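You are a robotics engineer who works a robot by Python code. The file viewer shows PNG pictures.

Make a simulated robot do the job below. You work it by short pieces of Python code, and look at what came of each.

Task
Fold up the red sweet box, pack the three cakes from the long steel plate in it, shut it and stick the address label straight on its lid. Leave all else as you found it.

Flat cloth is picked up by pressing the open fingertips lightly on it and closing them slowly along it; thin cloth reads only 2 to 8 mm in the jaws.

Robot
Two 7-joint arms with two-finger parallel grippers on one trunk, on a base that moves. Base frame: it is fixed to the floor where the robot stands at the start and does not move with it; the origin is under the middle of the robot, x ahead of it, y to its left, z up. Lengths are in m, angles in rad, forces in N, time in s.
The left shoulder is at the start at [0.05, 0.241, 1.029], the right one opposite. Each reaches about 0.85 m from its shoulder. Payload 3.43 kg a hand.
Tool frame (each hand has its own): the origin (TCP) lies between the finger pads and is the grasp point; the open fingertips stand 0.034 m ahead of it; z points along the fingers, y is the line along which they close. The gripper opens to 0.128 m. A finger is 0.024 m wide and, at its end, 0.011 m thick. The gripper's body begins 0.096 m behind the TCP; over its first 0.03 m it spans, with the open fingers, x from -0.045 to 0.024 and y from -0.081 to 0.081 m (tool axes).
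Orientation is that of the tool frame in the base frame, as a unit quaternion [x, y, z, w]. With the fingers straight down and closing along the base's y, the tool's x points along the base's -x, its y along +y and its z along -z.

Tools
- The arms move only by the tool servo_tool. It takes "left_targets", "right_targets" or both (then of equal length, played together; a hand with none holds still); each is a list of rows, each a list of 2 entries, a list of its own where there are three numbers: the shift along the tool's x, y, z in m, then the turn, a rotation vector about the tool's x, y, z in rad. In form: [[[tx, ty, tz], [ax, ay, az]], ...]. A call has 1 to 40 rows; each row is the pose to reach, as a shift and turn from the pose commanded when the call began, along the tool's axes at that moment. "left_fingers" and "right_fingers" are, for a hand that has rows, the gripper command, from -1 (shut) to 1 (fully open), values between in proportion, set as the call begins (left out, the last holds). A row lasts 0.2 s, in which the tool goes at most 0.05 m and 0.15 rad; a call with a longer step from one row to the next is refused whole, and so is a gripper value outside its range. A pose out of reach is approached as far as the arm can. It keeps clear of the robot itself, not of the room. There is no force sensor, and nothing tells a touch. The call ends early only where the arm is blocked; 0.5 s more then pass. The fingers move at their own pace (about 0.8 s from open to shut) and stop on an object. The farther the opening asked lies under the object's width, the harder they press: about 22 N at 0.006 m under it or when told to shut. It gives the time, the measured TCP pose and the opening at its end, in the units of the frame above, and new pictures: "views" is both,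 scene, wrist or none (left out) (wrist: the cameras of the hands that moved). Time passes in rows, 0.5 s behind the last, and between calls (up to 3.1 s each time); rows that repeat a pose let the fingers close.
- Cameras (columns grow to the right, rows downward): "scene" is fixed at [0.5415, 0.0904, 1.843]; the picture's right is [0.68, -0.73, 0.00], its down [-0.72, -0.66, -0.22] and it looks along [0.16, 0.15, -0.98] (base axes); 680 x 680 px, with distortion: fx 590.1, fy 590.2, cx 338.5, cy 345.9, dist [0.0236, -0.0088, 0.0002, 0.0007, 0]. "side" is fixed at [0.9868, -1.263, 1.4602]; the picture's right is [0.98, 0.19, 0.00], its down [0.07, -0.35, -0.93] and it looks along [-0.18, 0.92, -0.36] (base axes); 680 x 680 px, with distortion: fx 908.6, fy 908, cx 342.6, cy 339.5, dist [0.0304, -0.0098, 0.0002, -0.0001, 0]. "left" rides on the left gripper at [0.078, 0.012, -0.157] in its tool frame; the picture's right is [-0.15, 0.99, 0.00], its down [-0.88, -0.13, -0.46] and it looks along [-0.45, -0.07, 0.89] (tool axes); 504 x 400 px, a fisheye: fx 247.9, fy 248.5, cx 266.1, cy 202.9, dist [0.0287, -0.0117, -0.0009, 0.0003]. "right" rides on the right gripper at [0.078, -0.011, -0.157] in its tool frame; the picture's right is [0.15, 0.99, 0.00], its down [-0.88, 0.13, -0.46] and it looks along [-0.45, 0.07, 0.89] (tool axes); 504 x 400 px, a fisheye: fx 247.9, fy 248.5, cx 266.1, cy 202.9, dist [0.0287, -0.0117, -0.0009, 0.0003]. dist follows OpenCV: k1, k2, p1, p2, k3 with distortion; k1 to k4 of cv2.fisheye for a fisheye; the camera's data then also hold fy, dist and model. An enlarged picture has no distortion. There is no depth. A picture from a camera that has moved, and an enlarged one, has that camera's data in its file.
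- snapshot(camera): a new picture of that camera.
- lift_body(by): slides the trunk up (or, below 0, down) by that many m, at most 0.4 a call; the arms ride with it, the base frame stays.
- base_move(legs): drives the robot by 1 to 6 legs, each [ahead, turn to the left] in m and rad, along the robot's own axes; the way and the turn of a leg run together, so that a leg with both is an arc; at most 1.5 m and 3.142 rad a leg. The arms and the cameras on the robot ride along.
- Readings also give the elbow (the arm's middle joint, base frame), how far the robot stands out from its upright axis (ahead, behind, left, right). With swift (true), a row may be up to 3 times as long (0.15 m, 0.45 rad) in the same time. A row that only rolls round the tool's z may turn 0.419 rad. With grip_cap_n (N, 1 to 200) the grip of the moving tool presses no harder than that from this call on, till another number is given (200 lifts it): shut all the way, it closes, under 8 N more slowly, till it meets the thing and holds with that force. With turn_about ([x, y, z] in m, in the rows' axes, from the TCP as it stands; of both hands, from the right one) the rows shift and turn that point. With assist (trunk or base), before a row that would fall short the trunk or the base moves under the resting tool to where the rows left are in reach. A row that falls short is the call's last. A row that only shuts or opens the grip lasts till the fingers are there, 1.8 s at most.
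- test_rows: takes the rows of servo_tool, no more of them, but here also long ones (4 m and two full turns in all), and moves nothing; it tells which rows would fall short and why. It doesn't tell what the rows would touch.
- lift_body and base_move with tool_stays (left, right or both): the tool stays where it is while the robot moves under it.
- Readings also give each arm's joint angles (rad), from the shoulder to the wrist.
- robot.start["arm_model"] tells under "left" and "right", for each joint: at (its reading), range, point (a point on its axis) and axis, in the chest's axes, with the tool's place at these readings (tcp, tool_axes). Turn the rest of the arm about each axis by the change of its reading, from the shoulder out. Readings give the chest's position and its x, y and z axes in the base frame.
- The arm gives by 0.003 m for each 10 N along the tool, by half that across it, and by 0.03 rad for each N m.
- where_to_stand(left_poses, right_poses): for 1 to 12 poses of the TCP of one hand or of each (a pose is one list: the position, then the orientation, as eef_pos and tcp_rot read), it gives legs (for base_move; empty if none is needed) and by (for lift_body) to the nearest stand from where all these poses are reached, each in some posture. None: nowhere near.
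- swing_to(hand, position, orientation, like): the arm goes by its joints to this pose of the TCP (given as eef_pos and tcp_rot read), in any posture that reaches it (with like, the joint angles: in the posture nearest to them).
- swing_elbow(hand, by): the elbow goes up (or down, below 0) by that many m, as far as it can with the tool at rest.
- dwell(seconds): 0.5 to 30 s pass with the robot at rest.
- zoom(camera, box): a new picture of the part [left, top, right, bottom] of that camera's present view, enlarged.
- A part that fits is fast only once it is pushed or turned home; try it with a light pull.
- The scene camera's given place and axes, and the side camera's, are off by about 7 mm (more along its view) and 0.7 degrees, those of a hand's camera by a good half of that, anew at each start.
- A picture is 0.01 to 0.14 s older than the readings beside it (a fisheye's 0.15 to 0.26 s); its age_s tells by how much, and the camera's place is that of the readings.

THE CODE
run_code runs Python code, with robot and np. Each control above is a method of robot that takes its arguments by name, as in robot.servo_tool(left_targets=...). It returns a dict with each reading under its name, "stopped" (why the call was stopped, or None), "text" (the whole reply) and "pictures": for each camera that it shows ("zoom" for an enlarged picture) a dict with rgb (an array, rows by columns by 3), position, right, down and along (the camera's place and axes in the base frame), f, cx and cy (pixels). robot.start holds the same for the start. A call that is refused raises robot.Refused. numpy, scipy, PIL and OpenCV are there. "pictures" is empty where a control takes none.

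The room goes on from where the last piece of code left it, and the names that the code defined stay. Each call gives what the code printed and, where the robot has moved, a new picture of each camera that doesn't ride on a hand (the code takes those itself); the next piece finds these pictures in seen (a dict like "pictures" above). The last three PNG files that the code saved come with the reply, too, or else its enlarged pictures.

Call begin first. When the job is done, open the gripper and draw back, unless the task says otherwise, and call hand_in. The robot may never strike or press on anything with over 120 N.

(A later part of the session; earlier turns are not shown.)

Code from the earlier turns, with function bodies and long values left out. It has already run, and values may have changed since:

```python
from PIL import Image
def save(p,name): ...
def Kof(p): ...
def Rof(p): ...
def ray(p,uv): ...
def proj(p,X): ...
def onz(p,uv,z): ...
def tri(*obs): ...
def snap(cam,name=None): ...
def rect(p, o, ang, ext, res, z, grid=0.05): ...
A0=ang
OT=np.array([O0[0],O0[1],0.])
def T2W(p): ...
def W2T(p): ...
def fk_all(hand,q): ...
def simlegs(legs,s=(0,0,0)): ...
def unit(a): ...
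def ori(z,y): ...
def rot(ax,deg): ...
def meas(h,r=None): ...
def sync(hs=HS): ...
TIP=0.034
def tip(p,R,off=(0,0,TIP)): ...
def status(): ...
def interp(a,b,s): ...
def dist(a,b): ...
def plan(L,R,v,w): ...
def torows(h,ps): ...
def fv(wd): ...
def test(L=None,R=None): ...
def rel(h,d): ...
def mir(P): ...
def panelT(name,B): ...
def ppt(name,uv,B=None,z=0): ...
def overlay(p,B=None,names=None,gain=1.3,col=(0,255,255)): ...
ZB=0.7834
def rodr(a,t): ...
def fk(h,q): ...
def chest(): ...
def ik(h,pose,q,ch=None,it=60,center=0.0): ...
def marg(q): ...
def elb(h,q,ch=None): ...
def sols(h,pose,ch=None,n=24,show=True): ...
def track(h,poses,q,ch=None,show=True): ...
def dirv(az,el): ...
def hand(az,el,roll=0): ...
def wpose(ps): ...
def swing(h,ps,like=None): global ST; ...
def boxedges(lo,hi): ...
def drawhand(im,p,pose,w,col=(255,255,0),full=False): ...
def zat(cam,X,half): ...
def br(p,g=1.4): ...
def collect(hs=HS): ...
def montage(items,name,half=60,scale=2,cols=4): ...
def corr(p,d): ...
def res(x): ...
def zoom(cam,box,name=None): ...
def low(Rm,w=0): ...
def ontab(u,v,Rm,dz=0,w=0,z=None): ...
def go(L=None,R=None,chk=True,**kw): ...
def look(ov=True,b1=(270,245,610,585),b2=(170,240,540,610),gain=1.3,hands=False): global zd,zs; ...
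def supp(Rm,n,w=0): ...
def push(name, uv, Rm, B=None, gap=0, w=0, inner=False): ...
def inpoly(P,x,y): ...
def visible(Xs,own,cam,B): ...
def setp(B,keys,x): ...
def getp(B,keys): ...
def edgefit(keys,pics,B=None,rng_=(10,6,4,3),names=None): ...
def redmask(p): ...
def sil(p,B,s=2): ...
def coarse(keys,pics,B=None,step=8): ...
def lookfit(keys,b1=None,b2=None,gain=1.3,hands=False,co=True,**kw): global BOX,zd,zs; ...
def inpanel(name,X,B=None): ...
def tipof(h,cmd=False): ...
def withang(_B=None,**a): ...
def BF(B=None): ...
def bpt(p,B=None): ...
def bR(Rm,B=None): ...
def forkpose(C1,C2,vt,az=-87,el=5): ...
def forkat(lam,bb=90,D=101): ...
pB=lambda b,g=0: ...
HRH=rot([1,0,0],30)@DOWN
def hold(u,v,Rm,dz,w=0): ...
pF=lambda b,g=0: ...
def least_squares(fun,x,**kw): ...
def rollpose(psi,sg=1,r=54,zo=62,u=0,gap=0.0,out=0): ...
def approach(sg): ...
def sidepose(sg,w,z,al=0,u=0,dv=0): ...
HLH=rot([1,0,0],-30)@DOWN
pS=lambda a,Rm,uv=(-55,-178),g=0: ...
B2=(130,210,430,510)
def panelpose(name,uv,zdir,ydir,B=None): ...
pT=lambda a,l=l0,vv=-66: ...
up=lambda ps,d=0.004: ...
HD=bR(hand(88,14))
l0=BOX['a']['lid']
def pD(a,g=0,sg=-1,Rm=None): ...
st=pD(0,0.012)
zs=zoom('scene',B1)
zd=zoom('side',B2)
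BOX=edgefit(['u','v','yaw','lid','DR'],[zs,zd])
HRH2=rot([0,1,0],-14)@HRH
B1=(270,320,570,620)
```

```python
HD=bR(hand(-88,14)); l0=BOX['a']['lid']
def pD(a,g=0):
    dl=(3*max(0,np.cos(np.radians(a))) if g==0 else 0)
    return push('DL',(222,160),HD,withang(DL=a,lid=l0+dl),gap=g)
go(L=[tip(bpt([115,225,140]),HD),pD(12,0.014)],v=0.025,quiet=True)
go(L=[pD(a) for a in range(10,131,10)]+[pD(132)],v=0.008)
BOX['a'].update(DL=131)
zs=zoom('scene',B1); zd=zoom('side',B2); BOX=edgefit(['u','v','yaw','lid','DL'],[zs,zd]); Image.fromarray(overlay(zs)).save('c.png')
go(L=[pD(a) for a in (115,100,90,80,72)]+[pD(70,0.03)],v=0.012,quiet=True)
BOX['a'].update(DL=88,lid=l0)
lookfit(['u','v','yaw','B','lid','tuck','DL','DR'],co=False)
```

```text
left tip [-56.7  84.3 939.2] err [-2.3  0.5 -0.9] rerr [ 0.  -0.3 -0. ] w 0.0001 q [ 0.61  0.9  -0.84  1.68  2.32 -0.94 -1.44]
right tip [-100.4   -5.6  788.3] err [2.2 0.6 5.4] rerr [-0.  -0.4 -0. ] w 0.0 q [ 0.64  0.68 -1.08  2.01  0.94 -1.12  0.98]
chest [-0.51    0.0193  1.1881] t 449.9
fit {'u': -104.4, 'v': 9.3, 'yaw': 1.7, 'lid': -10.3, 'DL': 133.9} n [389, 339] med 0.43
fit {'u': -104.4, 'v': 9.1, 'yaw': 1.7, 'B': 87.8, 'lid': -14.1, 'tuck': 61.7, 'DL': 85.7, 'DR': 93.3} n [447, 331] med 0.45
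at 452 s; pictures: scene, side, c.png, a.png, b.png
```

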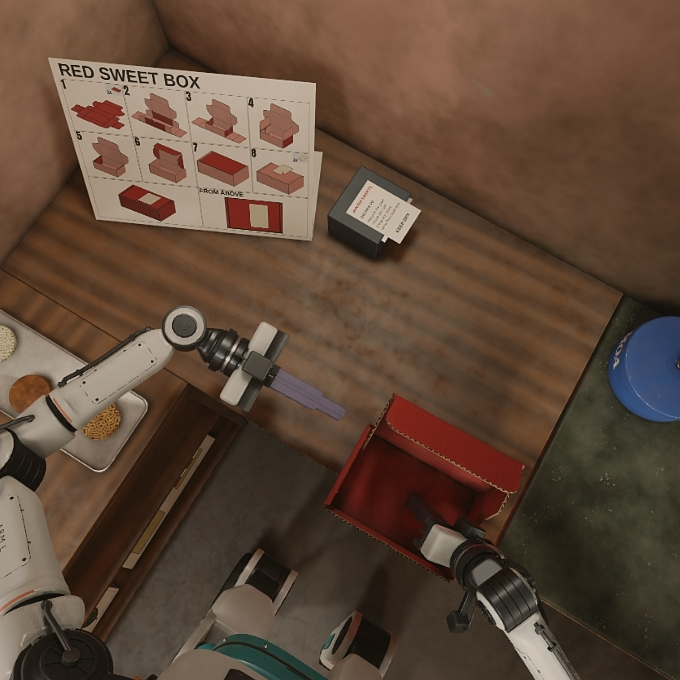

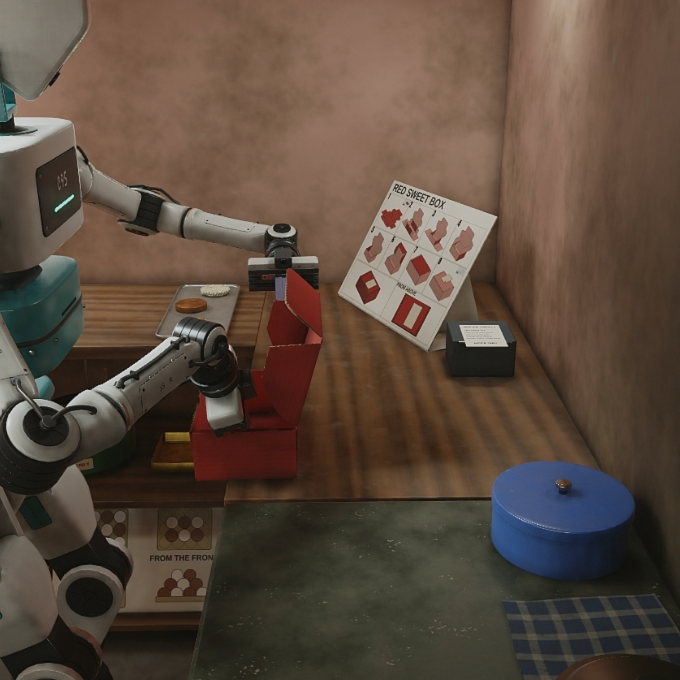

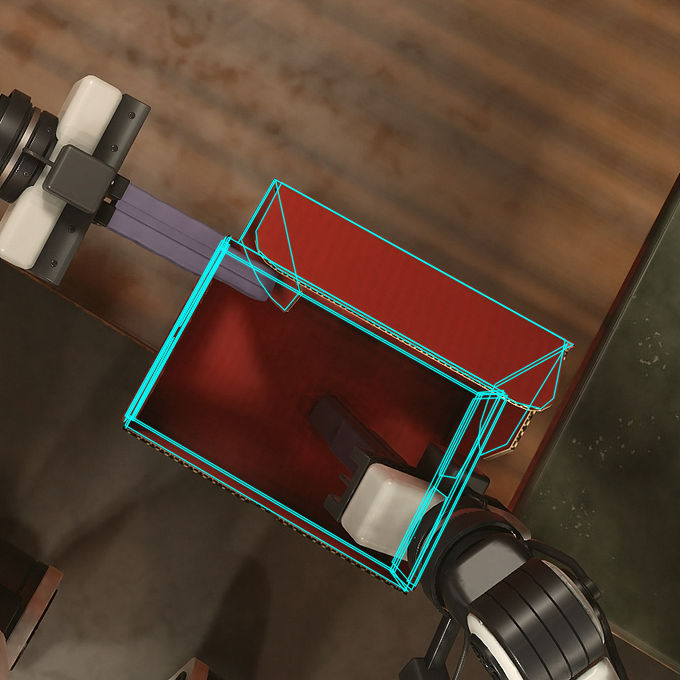

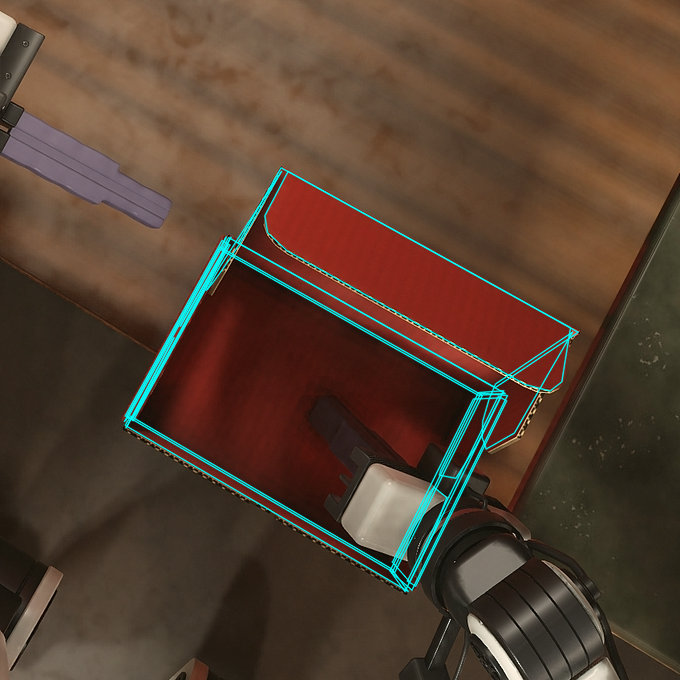

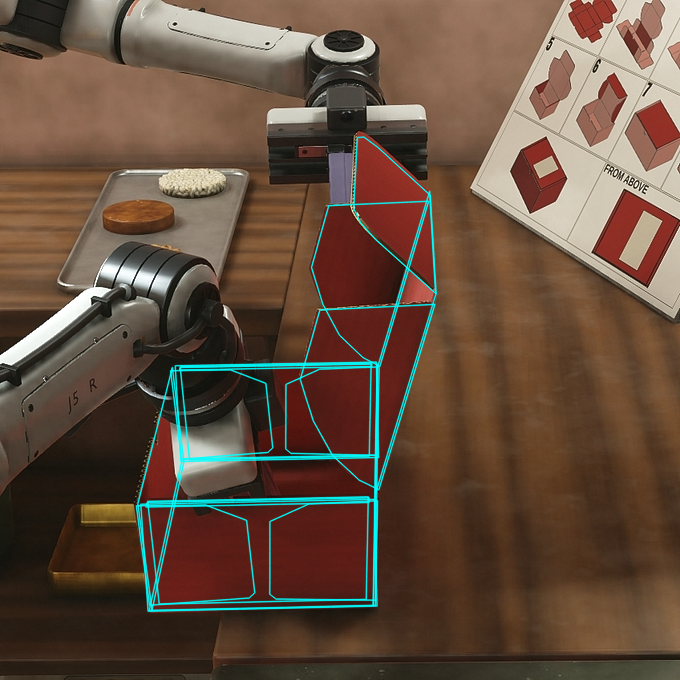

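```python
go(L=[pD(80,0.005)]+[pD(a) for a in (90,100,110,120,130,136)],v=0.008,quiet=True)
go(L=[pD(a) for a in (120,100,90,80,72)]+[pD(70,0.04)],v=0.012,quiet=True)
go(R=rel('right',[0,0,0.012]),v=0.004,quiet=True)
go(R=[hold(-5,-20,HRH2,0.04),tip(bpt([-35,-50,115]),bR(HRH2)),tip(bpt([-110,-60,110]),bR(hand(20,55)))],v=0.02,quiet=True)
go(L=[tip([-0.08,0.32,0.95],hand(-50,50)),tip([-0.17,0.5,0.97],hand(0,80)),tip([-0.2,0.62,0.95],hand(30,88))],v=0.035)
BOX['a'].update(DL=90)
lookfit(['u','v','yaw','B','lid','tuck','DL','DR','F'],co=False)
pl=snap('left','c.png')
```

```text
right hand would fall short: row 3 (row 3: joint 4 at its end (1 is at the shoulder); short by 0.053 m and 0.367 rad; the last pose is in reach with the trunk moved by -0.3 m; with assist the robot looks for a place from which the rows are in reach)
Traceback (most recent call last):
  File "code83", line 5, in <module>
    go(R=[hold(-5,-20,HRH2,0.04),tip(bpt([-35,-50,115]),bR(HRH2)),tip(bpt([-110,-60,110]),bR(hand(20,55)))],v=0.02,quiet=True)
    ~~^^^^^^^^^^^^^^^^^^^^^^^^^^^^^^^^^^^^^^^^^^^^^^^^^^^^^^^^^^^^^^^^^^^^^^^^^^^^^^^^^^^^^^^^^^^^^^^^^^^^^^^^^^^^^^^^^^^^^^^^
  File "code23", line 9, in go
    if 'every row is in reach' not in r['text']: print(r['text']); raise RuntimeError('not reachable')
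                                                                   ^^^^^^^^^^^^^^^^^^^^^^^^^^^^^^^^^^^
RuntimeError: not reachable
at 460 s; pictures: scene, side
```

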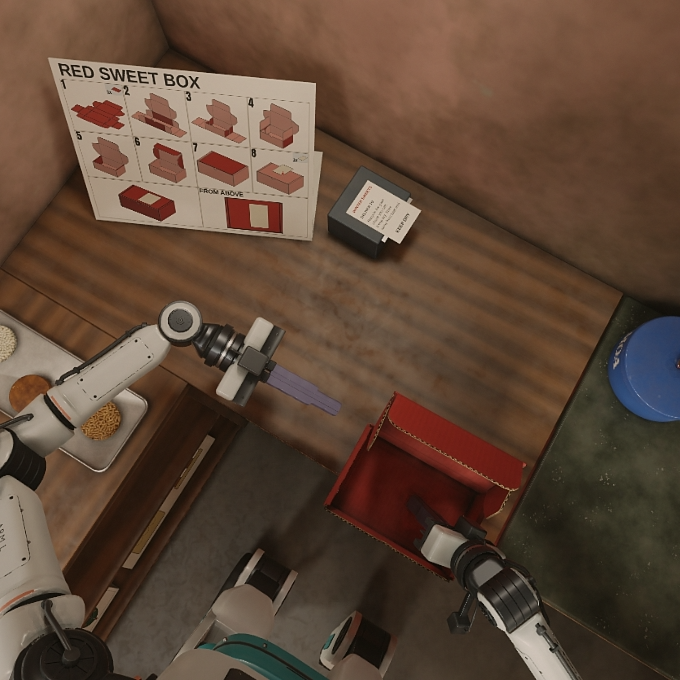

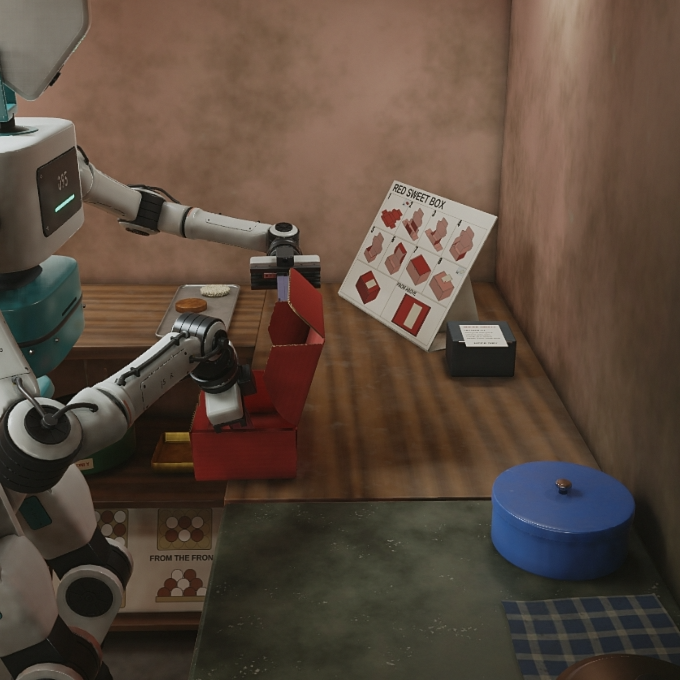

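```python
HP=hand(0,65)
go(R=[hold(5,-10,HRH2,0.025),hold(20,0,HP,0.02)],v=0.015,quiet=True)
go(R=hold(35,0,HP,0.006),rw=0.10,v=0.006,quiet=True); ST=robot.dwell(seconds=0.7)
go(R=ontab(0.035,0.016,HP,0.005,w=0.1),v=0.008)
go(R=[ontab(0.015,0.016,HP,0.012,w=0.1),tip([-0.04,0.01,0.89],HP),tip([-0.07,-0.2,0.93],hand(30,65))],v=0.02,quiet=True)
go(L=[tip([-0.08,0.32,0.95],hand(-50,50)),tip([-0.14,0.5,0.95],hand(0,80)),tip([-0.2,0.62,0.93],hand(30,88))],v=0.035)
BOX['a'].update(DL=90); BOX['pose']=[-29,10,0]
B1=(310,290,580,560);B2=(180,210,480,510)
lookfit(['u','v','yaw','B','lid','tuck','DL','DR','F'])
pl=snap('left','c.png')
```

```text
left tip [-48.6 179.7 935.2] err [-2.5 -0.2 -1.9] rerr [ 0.2 -0.3 -0.3] w 0.0001 q [ 0.57  1.   -0.75  1.5   2.46 -1.17 -1.6 ]
right tip [ 34.8  16.1 793.4] err [-0.2  0.2  0.4] rerr [-0.2 -0.2 -0.2] w 0.0997 q [ 0.95  0.17 -1.26  1.5   0.54 -1.52  1.18]
chest [-0.5103  0.0188  1.1875] t 466.7
left tip [-201.7  618.4  927.7] err [-1.7 -1.6 -2.3] rerr [-0.2 -0.2 -0.3] w 0.0001 q [ 0.39  1.96 -0.74  1.69  1.9  -1.2   0.37]
right tip [ -68.6 -199.7  932.3] err [1.4 0.3 2.4] rerr [-0.1 -0.1 -0.2] w 0.0997 q [ 0.96  1.15 -0.92  2.27  1.23 -1.4   0.5 ]
chest [-0.511   0.0206  1.1871] t 476.1
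coarse {'u': -25.0, 'v': 14.0, 'yaw': -0.5, 'B': 87.8, 'lid': -14.1, 'tuck': 58.7, 'DL': 92.0, 'DR': 93.3, 'F': 70.7} 5478
fit {'u': -26.6, 'v': 13.3, 'yaw': -0.0, 'B': 87.5, 'lid': -15.2, 'tuck': 61.8, 'DL': 93.9, 'DR': 91.8, 'F': 75.5} n [530, 391] med 0.64
at 476 s; pictures: scene, side, a.png, b.png, c.png
```

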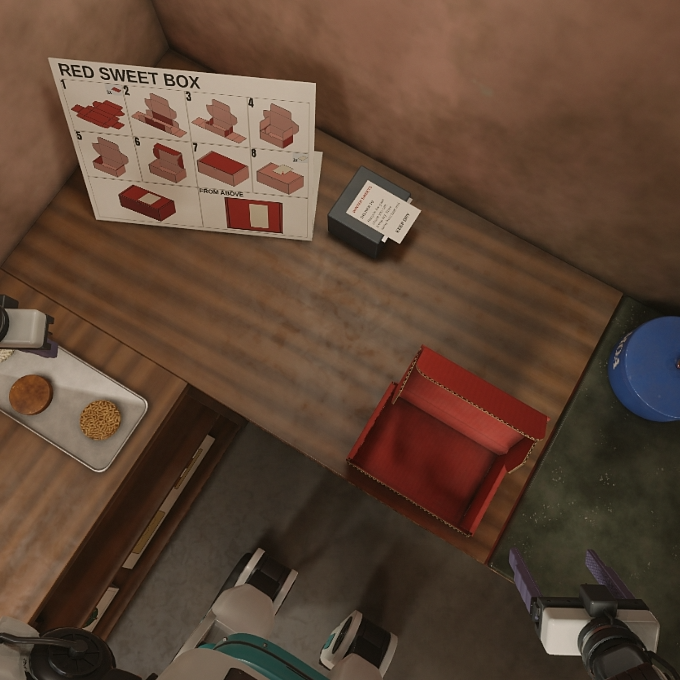

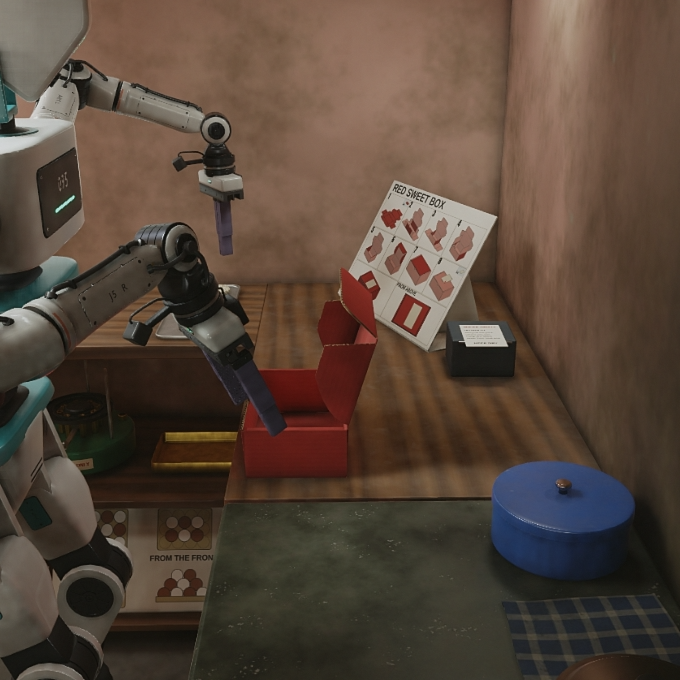

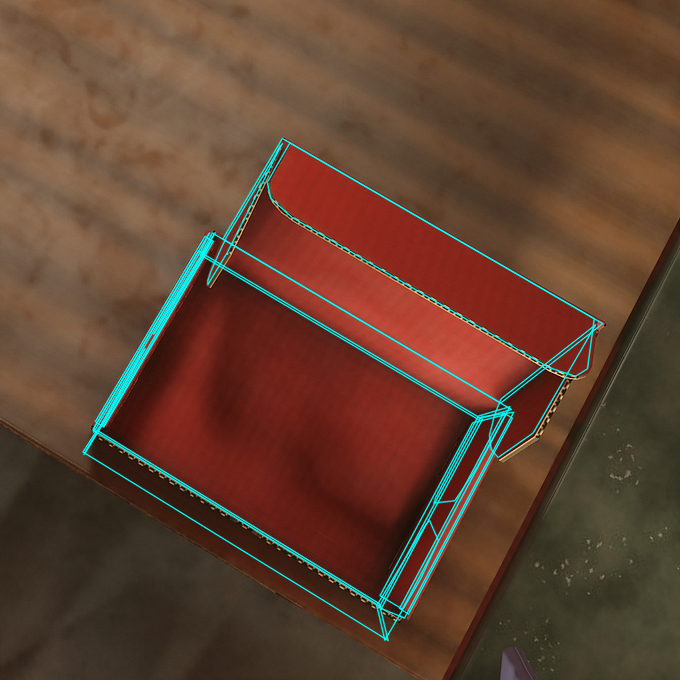

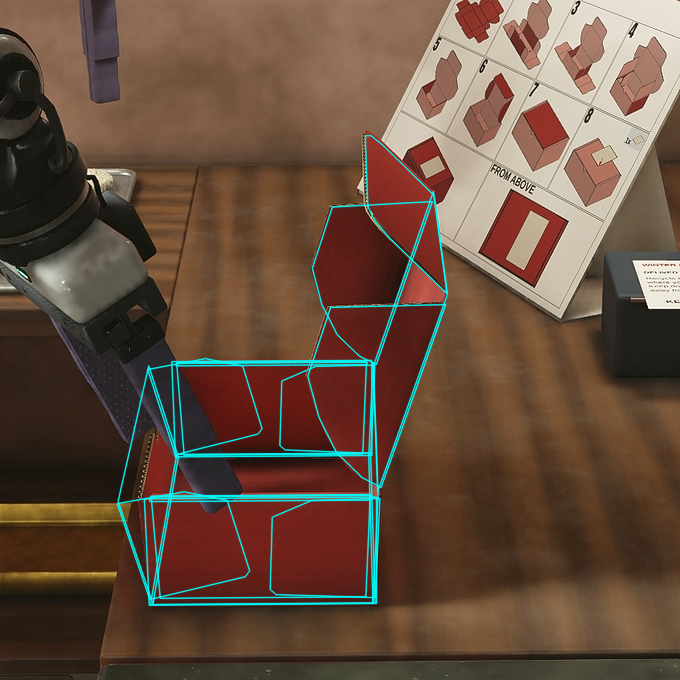

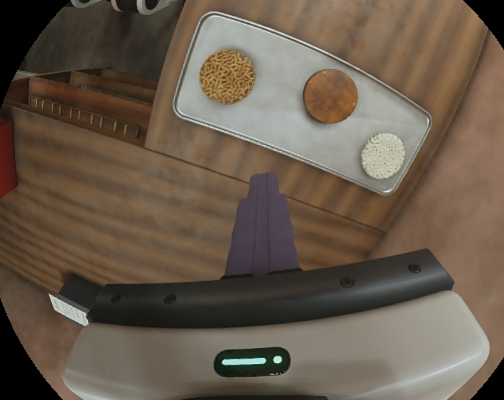

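```python
BOX['a'].update(F=86.5)
BOX=edgefit(['u','v','yaw','F','B','lid','tuck','DL','DR'],[zs,zd],rng_=(4,3))
def rectT(p,ext,res,z,grid=0.05): return rect(p,OT,A0,ext,res,z,grid)
pz=zoom('left',[160,0,450,210])
ps=zoom('scene',[0,300,180,480])
Image.fromarray(rectT(pz,(-0.40,-0.18,0.45,0.88),0.0005,0.80)).save('a.png')
Image.fromarray(rectT(ps,(-0.40,-0.18,0.45,0.88),0.0005,0.80)).save('b.png')
go(R=tip([-0.05,-0.25,0.83],hand(60,45)),v=0.03,quiet=True)
pq=zoom('side',[145,255,260,370],'c.png')
```

```text
fit {'u': -26.7, 'v': 13.3, 'yaw': -0.1, 'F': 87.1, 'B': 87.4, 'lid': -15.1, 'tuck': 61.8, 'DL': 94.0, 'DR': 91.5} n [565, 418] med 0.61
at 478 s; pictures: scene, side, a.png, b.png, c.png
```

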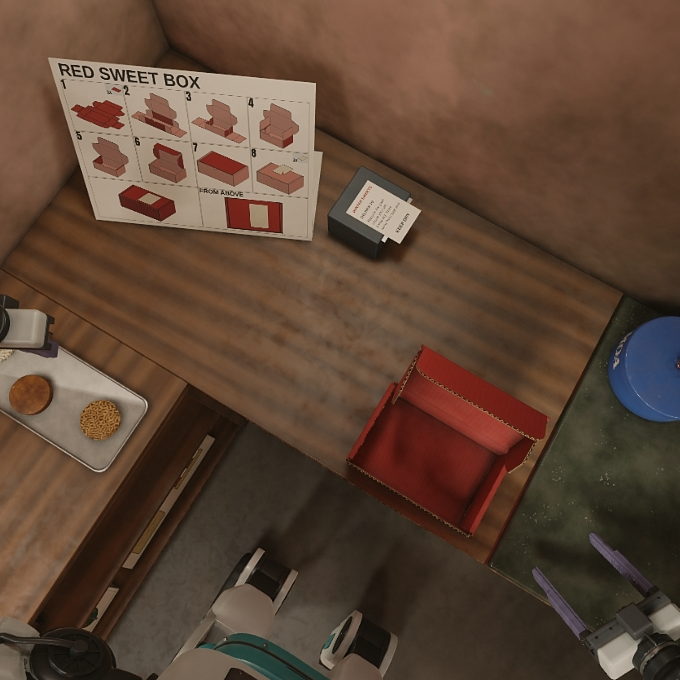

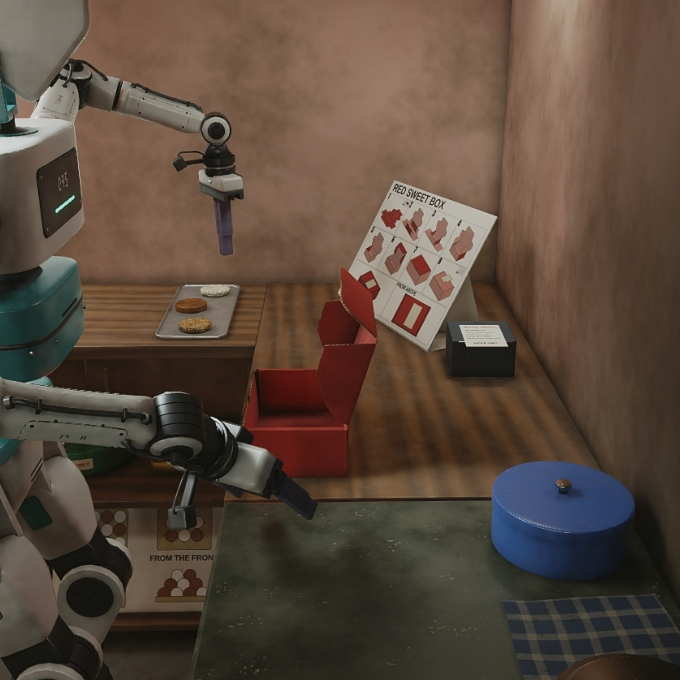

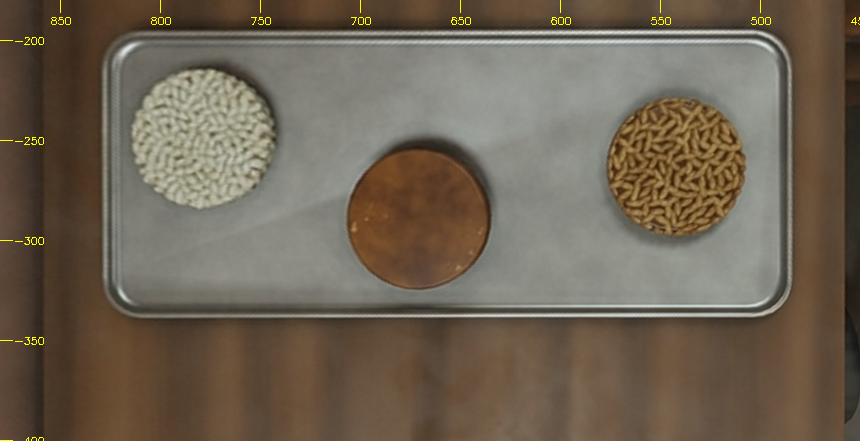

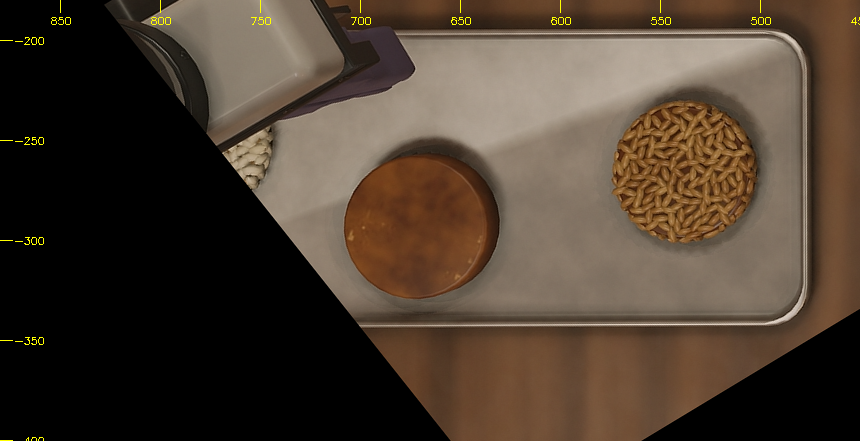

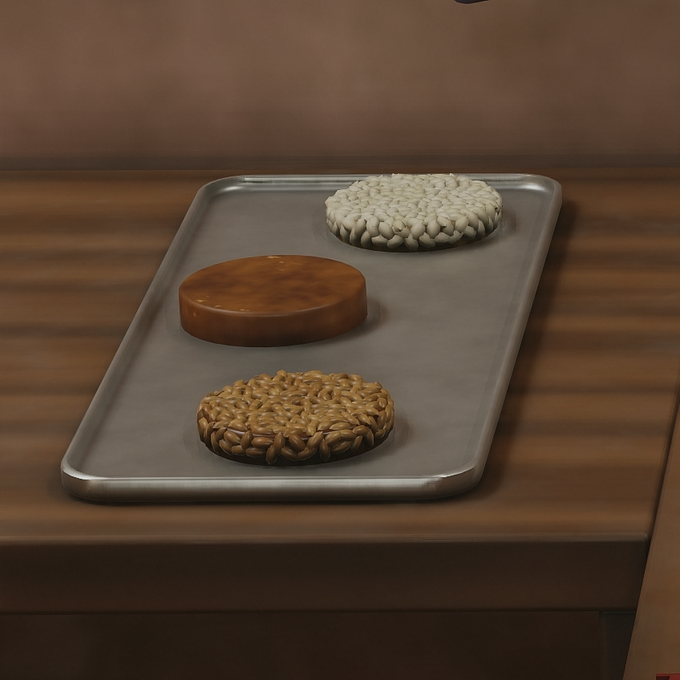

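```python
for nm,c,uv in (('c1',(-0.263,0.5415),(296,405)),('c2',(-0.290,0.672),(273,286)),('c3',(-0.249,0.7785),(414,202))):
    X,e=tri((pz,proj(pz,T2W([c[0],c[1],0.80]))),(pq,uv)); print(nm,W2T(X),e)
X,e=tri((ps,proj(ps,T2W([-0.293,0.6735,0.80]))),(pq,(273,286))); print(W2T(X),e)
print(W2T(onz(pq,(273,346),0.782)))
def cakepose(c,az,zf,el=68,dz=0.0015,yaw0=0):
    Rm=hand(az,el); f=dirv(az,0)
    lowc=np.array([c[0],c[1],zf+dz])-f*0.005
    return (lowc-Rm@np.array([0.011,0,TIP]),Rm)
c1=(-0.264,0.541)
g=cakepose(c1,90,0.783)
go(L=[(g[0]+np.array([0,0,0.09]),g[1]),(g[0]+np.array([0,0,0.035]),g[1])],lw=0.088,v=0.025)
p=snap('left'); Image.fromarray(rectT(p,(-0.36,-0.17,0.45,0.64),0.0004,0.796,0.02)).save('a.png'); save(p,'b.png')
```

```text
c1 [-0.2639  0.5406  0.7953] [0.0012, 0.0012]
c2 [-0.2911  0.6727  0.7966] [0.001, 0.001]
c3 [-0.2496  0.7805  0.7962] [0.001, 0.001]
[-0.2932  0.6759  0.7955] [0.0005, 0.0005]
[-0.289  0.644  0.782]
left tip [-264.1  545.8  821.4] err [-0.1 -0.3 -2.2] rerr [0.2 0.1 0. ] w 0.0877 q [ 0.09  1.89 -0.79  2.27  1.02 -1.11  2.4 ]
right tip [ -48.9 -250.6  830.3] err [ 1.1 -0.6  0.4] rerr [-0.1  0.2  0.1] w 0.0997 q [ 0.54  1.35 -0.94  1.82  1.96 -0.68 -1.01]
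chest [-0.511   0.0205  1.1877] t 480.9
at 481 s; pictures: scene, side, a.png, b.png
```

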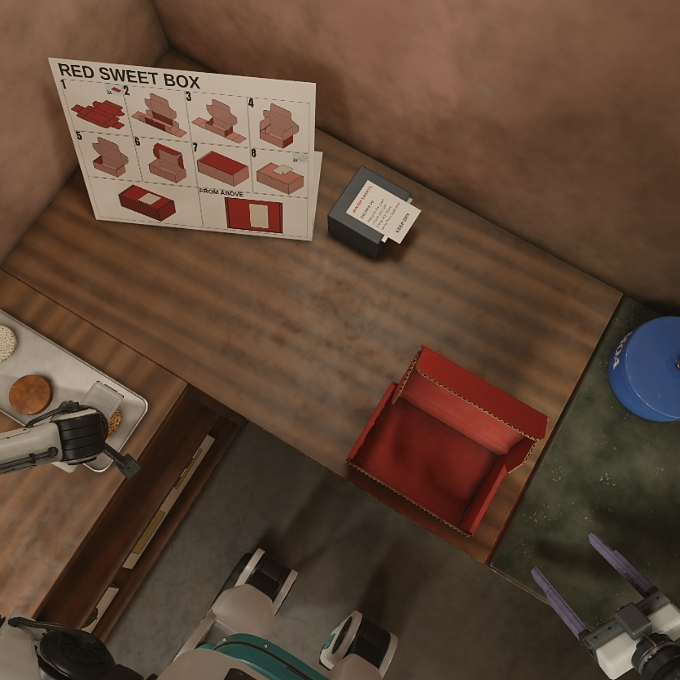

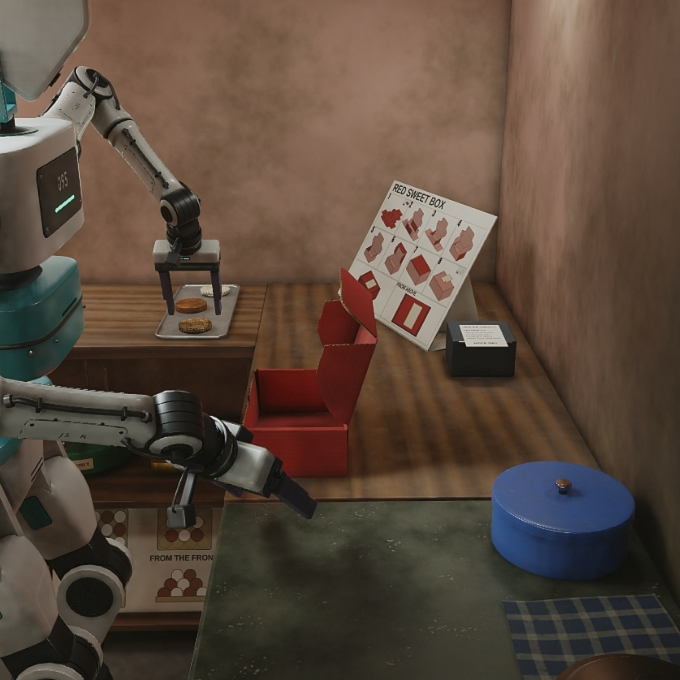

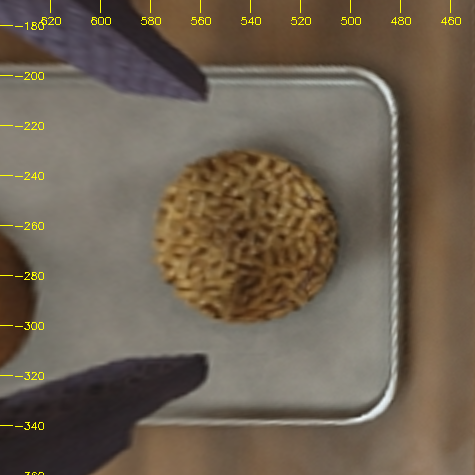

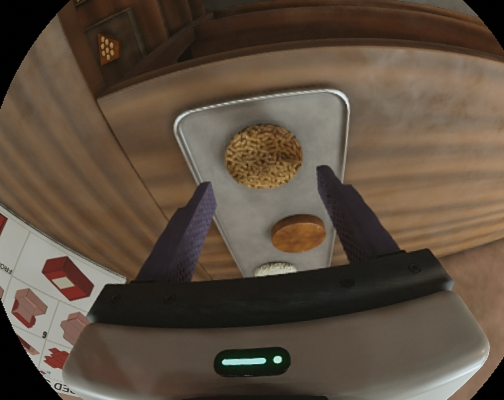

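```python
ZP=0.7845
g=cakepose((-0.2645,0.542),90,ZP,dz=0.0025)
go(L=[(g[0]+np.array([0,0,0.012]),g[1]),g],v=0.005)
go(L=[g]*2,lw=0.0,cap=10,quiet=True); ST=robot.dwell(seconds=1.2); status()
snap('left','a.png')
go(L=(g[0]+np.array([0,0,0.04]),g[1]),v=0.008)
snap('left','b.png'); zoom('side',[145,255,260,370],'c.png');
```

```text
left tip [-264.4  547.5  789.7] err [ 0.2  0.4 -1.4] rerr [0.2 0.1 0. ] w 0.0877 q [ 0.05  1.79 -0.8   2.22  0.92 -1.12  2.42]
right tip [ -48.8 -250.5  830.4] err [ 1.3 -0.4  0.5] rerr [-0.1  0.2  0.1] w 0.0997 q [ 0.54  1.35 -0.94  1.82  1.96 -0.68 -1.01]
chest [-0.511   0.0208  1.1877] t 482.7
left tip [-264.5  547.5  789.8] err [ 0.1  0.3 -1.3] rerr [-0.2 -0.2 -0. ] w 0.0713 q [ 0.06  1.8  -0.81  2.22  0.93 -1.11  2.42]
right tip [ -48.8 -250.6  830.4] err [ 1.2 -0.5  0.5] rerr [-0.1  0.2  0.1] w 0.0997 q [ 0.54  1.35 -0.94  1.82  1.96 -0.68 -1.01]
chest [-0.511   0.0207  1.1877] t 485.7
left tip [-265.4  545.5  829.1] err [-0.9 -1.6 -2. ] rerr [-0.2 -0.2 -0. ] w 0.0713 q [ 0.11  1.92 -0.79  2.28  1.05 -1.09  2.38]
right tip [ -48.8 -250.6  830.3] err [ 1.2 -0.5  0.4] rerr [-0.1  0.2  0.1] w 0.0997 q [ 0.54  1.35 -0.94  1.82  1.96 -0.68 -1.01]
chest [-0.511   0.0206  1.1877] t 487.1
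at 487 s; pictures: scene, side, a.png, b.png, c.png
```

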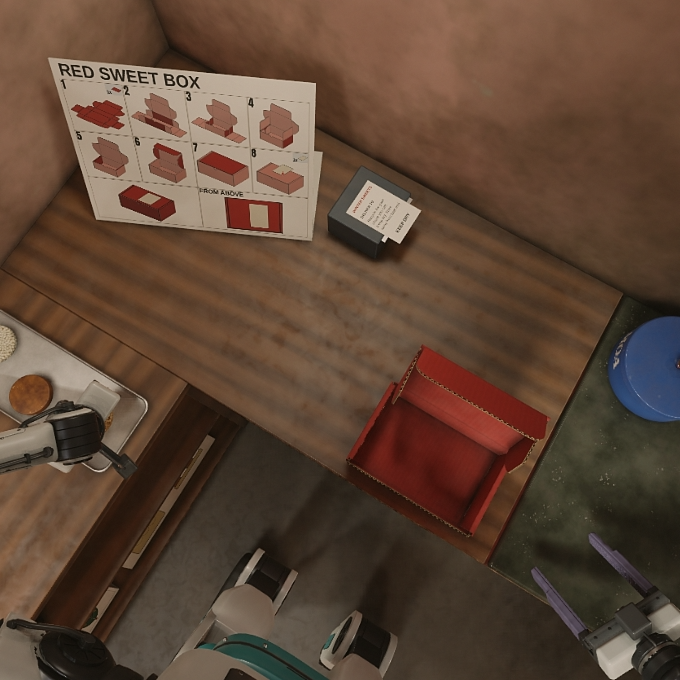

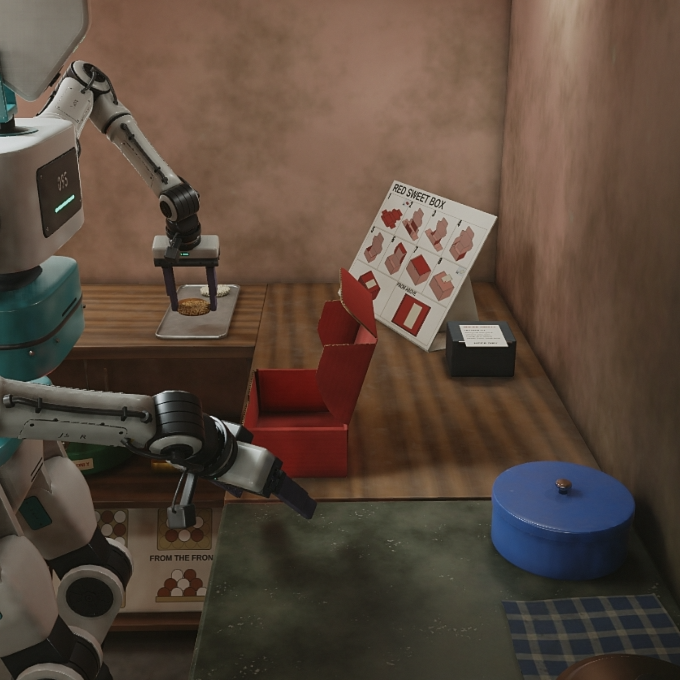

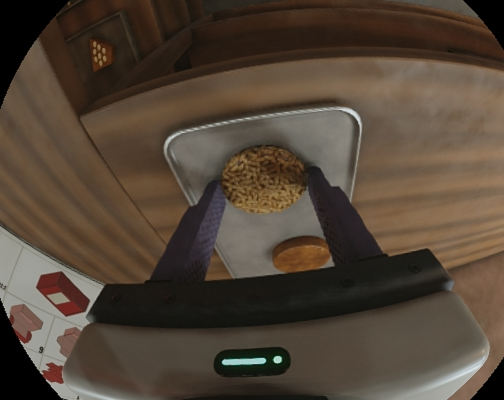

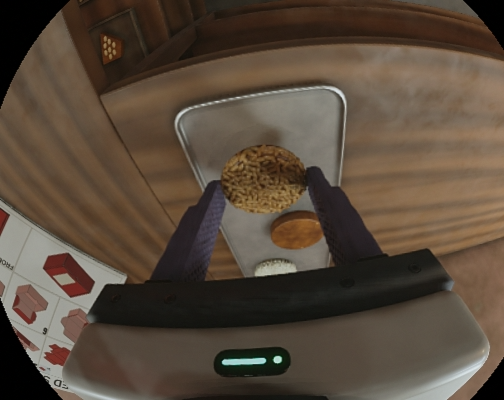

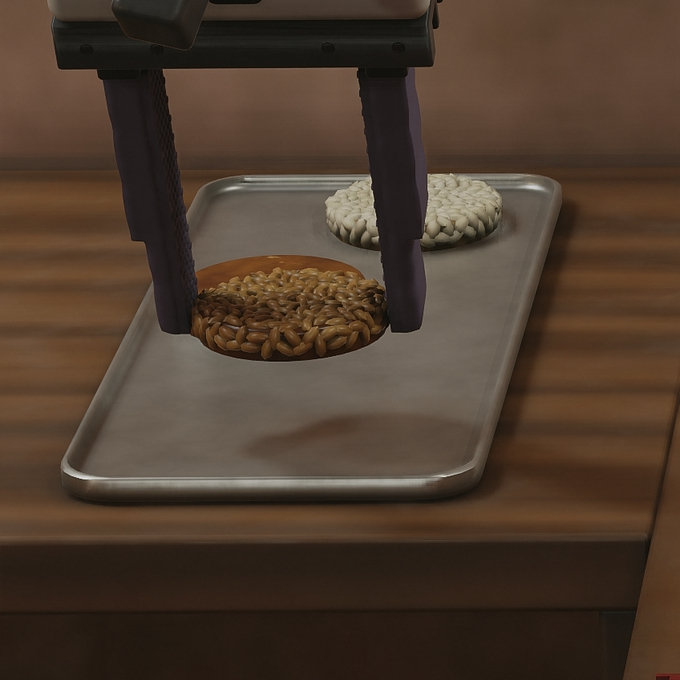

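```python
def placepose(u,v,h=0):
    X=bpt([u,v,0]); g=cakepose(X[:2],BOX['pose'][2],ZB,dz=0.0028)
    return (g[0]-g[1][:,2]*h,g[1])
def carry(u,v,via=True):
    ps=[cakepose((-0.2,0.54),65,0.86),cakepose((-0.08,0.40),30,0.885),cakepose((-0.07,0.22),5,0.895),(placepose(u,v,0.12)[0]+np.array([-0.025,0,0]),placepose(u,v)[1]),placepose(u,v,0.11)]
    go(L=ps,v=0.025,w=0.1,quiet=True)
    go(L=placepose(u,v,0.02),v=0.012)
carry(31,-45.5)
lookfit([],hands=True); snap('left','c.png');
```

```text
left tip [  0.2 -32.8 807. ] err [-1.7 -0.5 -1.8] rerr [-0.2 -0.2 -0.1] w 0.0713 q [ 1.17  0.06 -1.51  1.46  0.78 -1.49  1.4 ]
right tip [ -49.  -250.5  830. ] err [ 1.  -0.5  0.1] rerr [-0.1  0.2  0.1] w 0.0997 q [ 0.54  1.35 -0.94  1.82  1.96 -0.68 -1.01]
chest [-0.5107  0.0196  1.1882] t 497.0
at 497 s; pictures: scene, side, a.png, b.png, c.png
```

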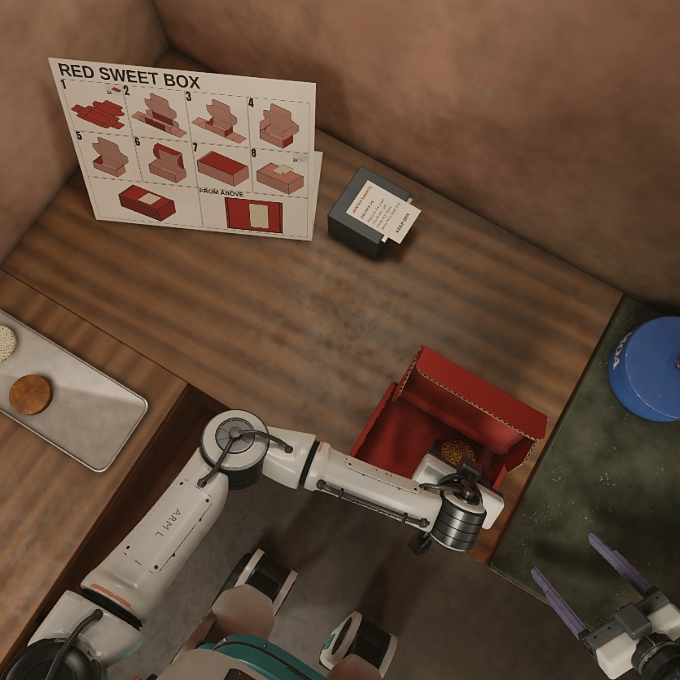

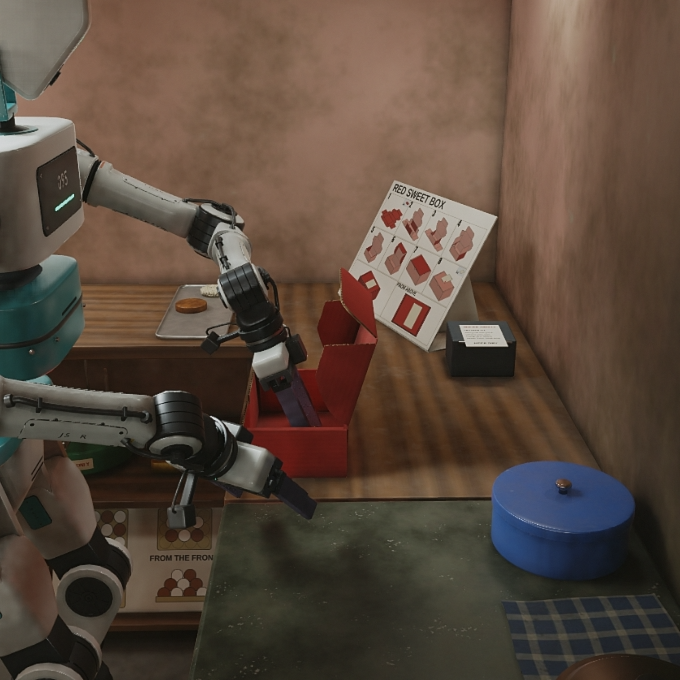

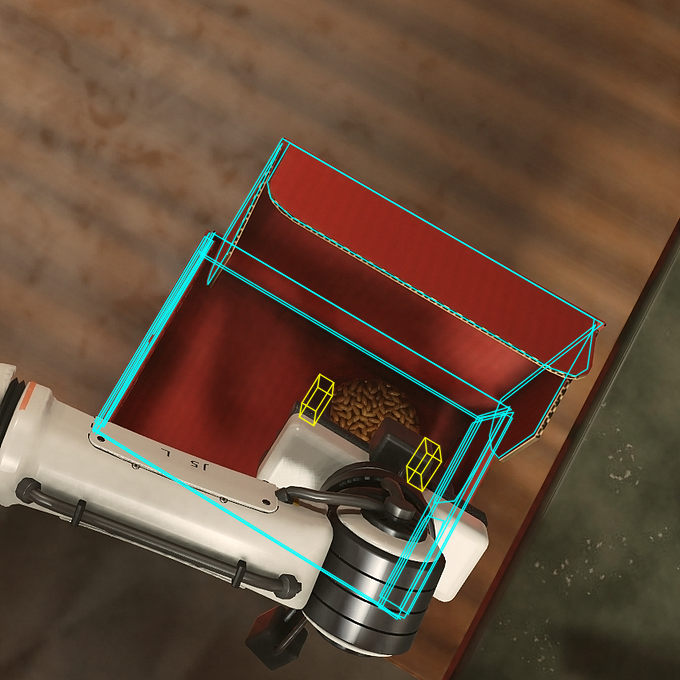

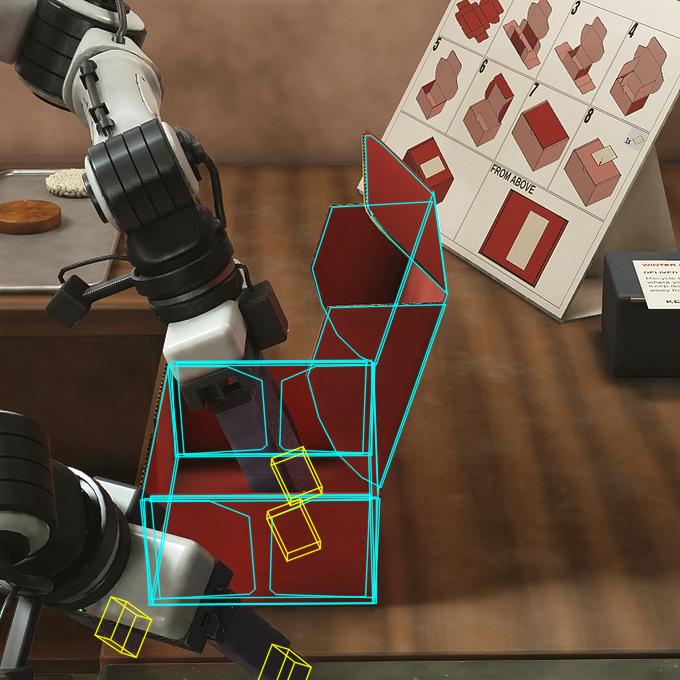

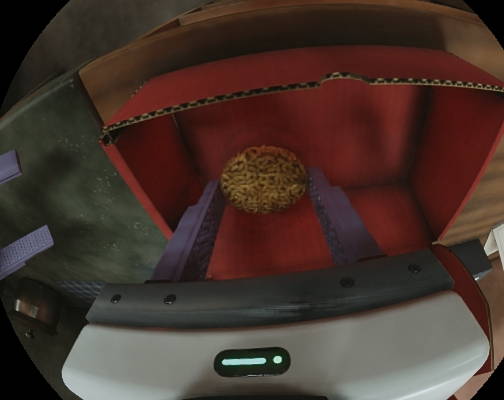

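```python
def putdown(u,v):
    go(L=placepose(u,v,0),v=0.004)
    go(L=[placepose(u,v,0)]*3,lw=0.080,quiet=True); ST_=robot.dwell(seconds=0.8)
    go(L=placepose(u,v,0.03),v=0.008,quiet=True)
    go(L=[placepose(u,v,0.11),(placepose(u,v,0.12)[0]+np.array([-0.025,0,0]),placepose(u,v)[1])],v=0.02,quiet=True)
def back(c,az):
    g=cakepose(c,az,ZP,dz=0.0025)
    go(L=[cakepose((-0.07,0.22),5,0.895),cakepose((-0.08,0.40),30,0.885),(g[0]+np.array([0,0,0.08]),g[1]),(g[0]+np.array([0,0,0.035]),g[1])],v=0.035,quiet=True)
    p=snap('left'); Image.fromarray(rectT(p,(c[0]-0.08,c[0]+0.08,c[1]-0.08,c[1]+0.08),0.0003,0.796,0.02)).save('c.png')
putdown(32.5,-45.5)
back((-0.291,0.673),15)
lookfit(['u','v','yaw'],co=False)
```

```text
left tip [  8.1 -31.9 788.9] err [-2.8  0.3 -1.4] rerr [-0.2 -0.4 -0.1] w 0.0713 q [ 1.14  0.04 -1.52  1.39  0.76 -1.44  1.38]
right tip [ -48.9 -250.5  830.1] err [ 1.1 -0.5  0.2] rerr [-0.1  0.2  0.1] w 0.0997 q [ 0.54  1.35 -0.94  1.82  1.96 -0.68 -1.01]
chest [-0.5107  0.0196  1.1882] t 498.6
fit {'u': -26.6, 'v': 13.4, 'yaw': -0.0} n [568, 432] med 0.6
at 509 s; pictures: scene, side, c.png, a.png, b.png
```

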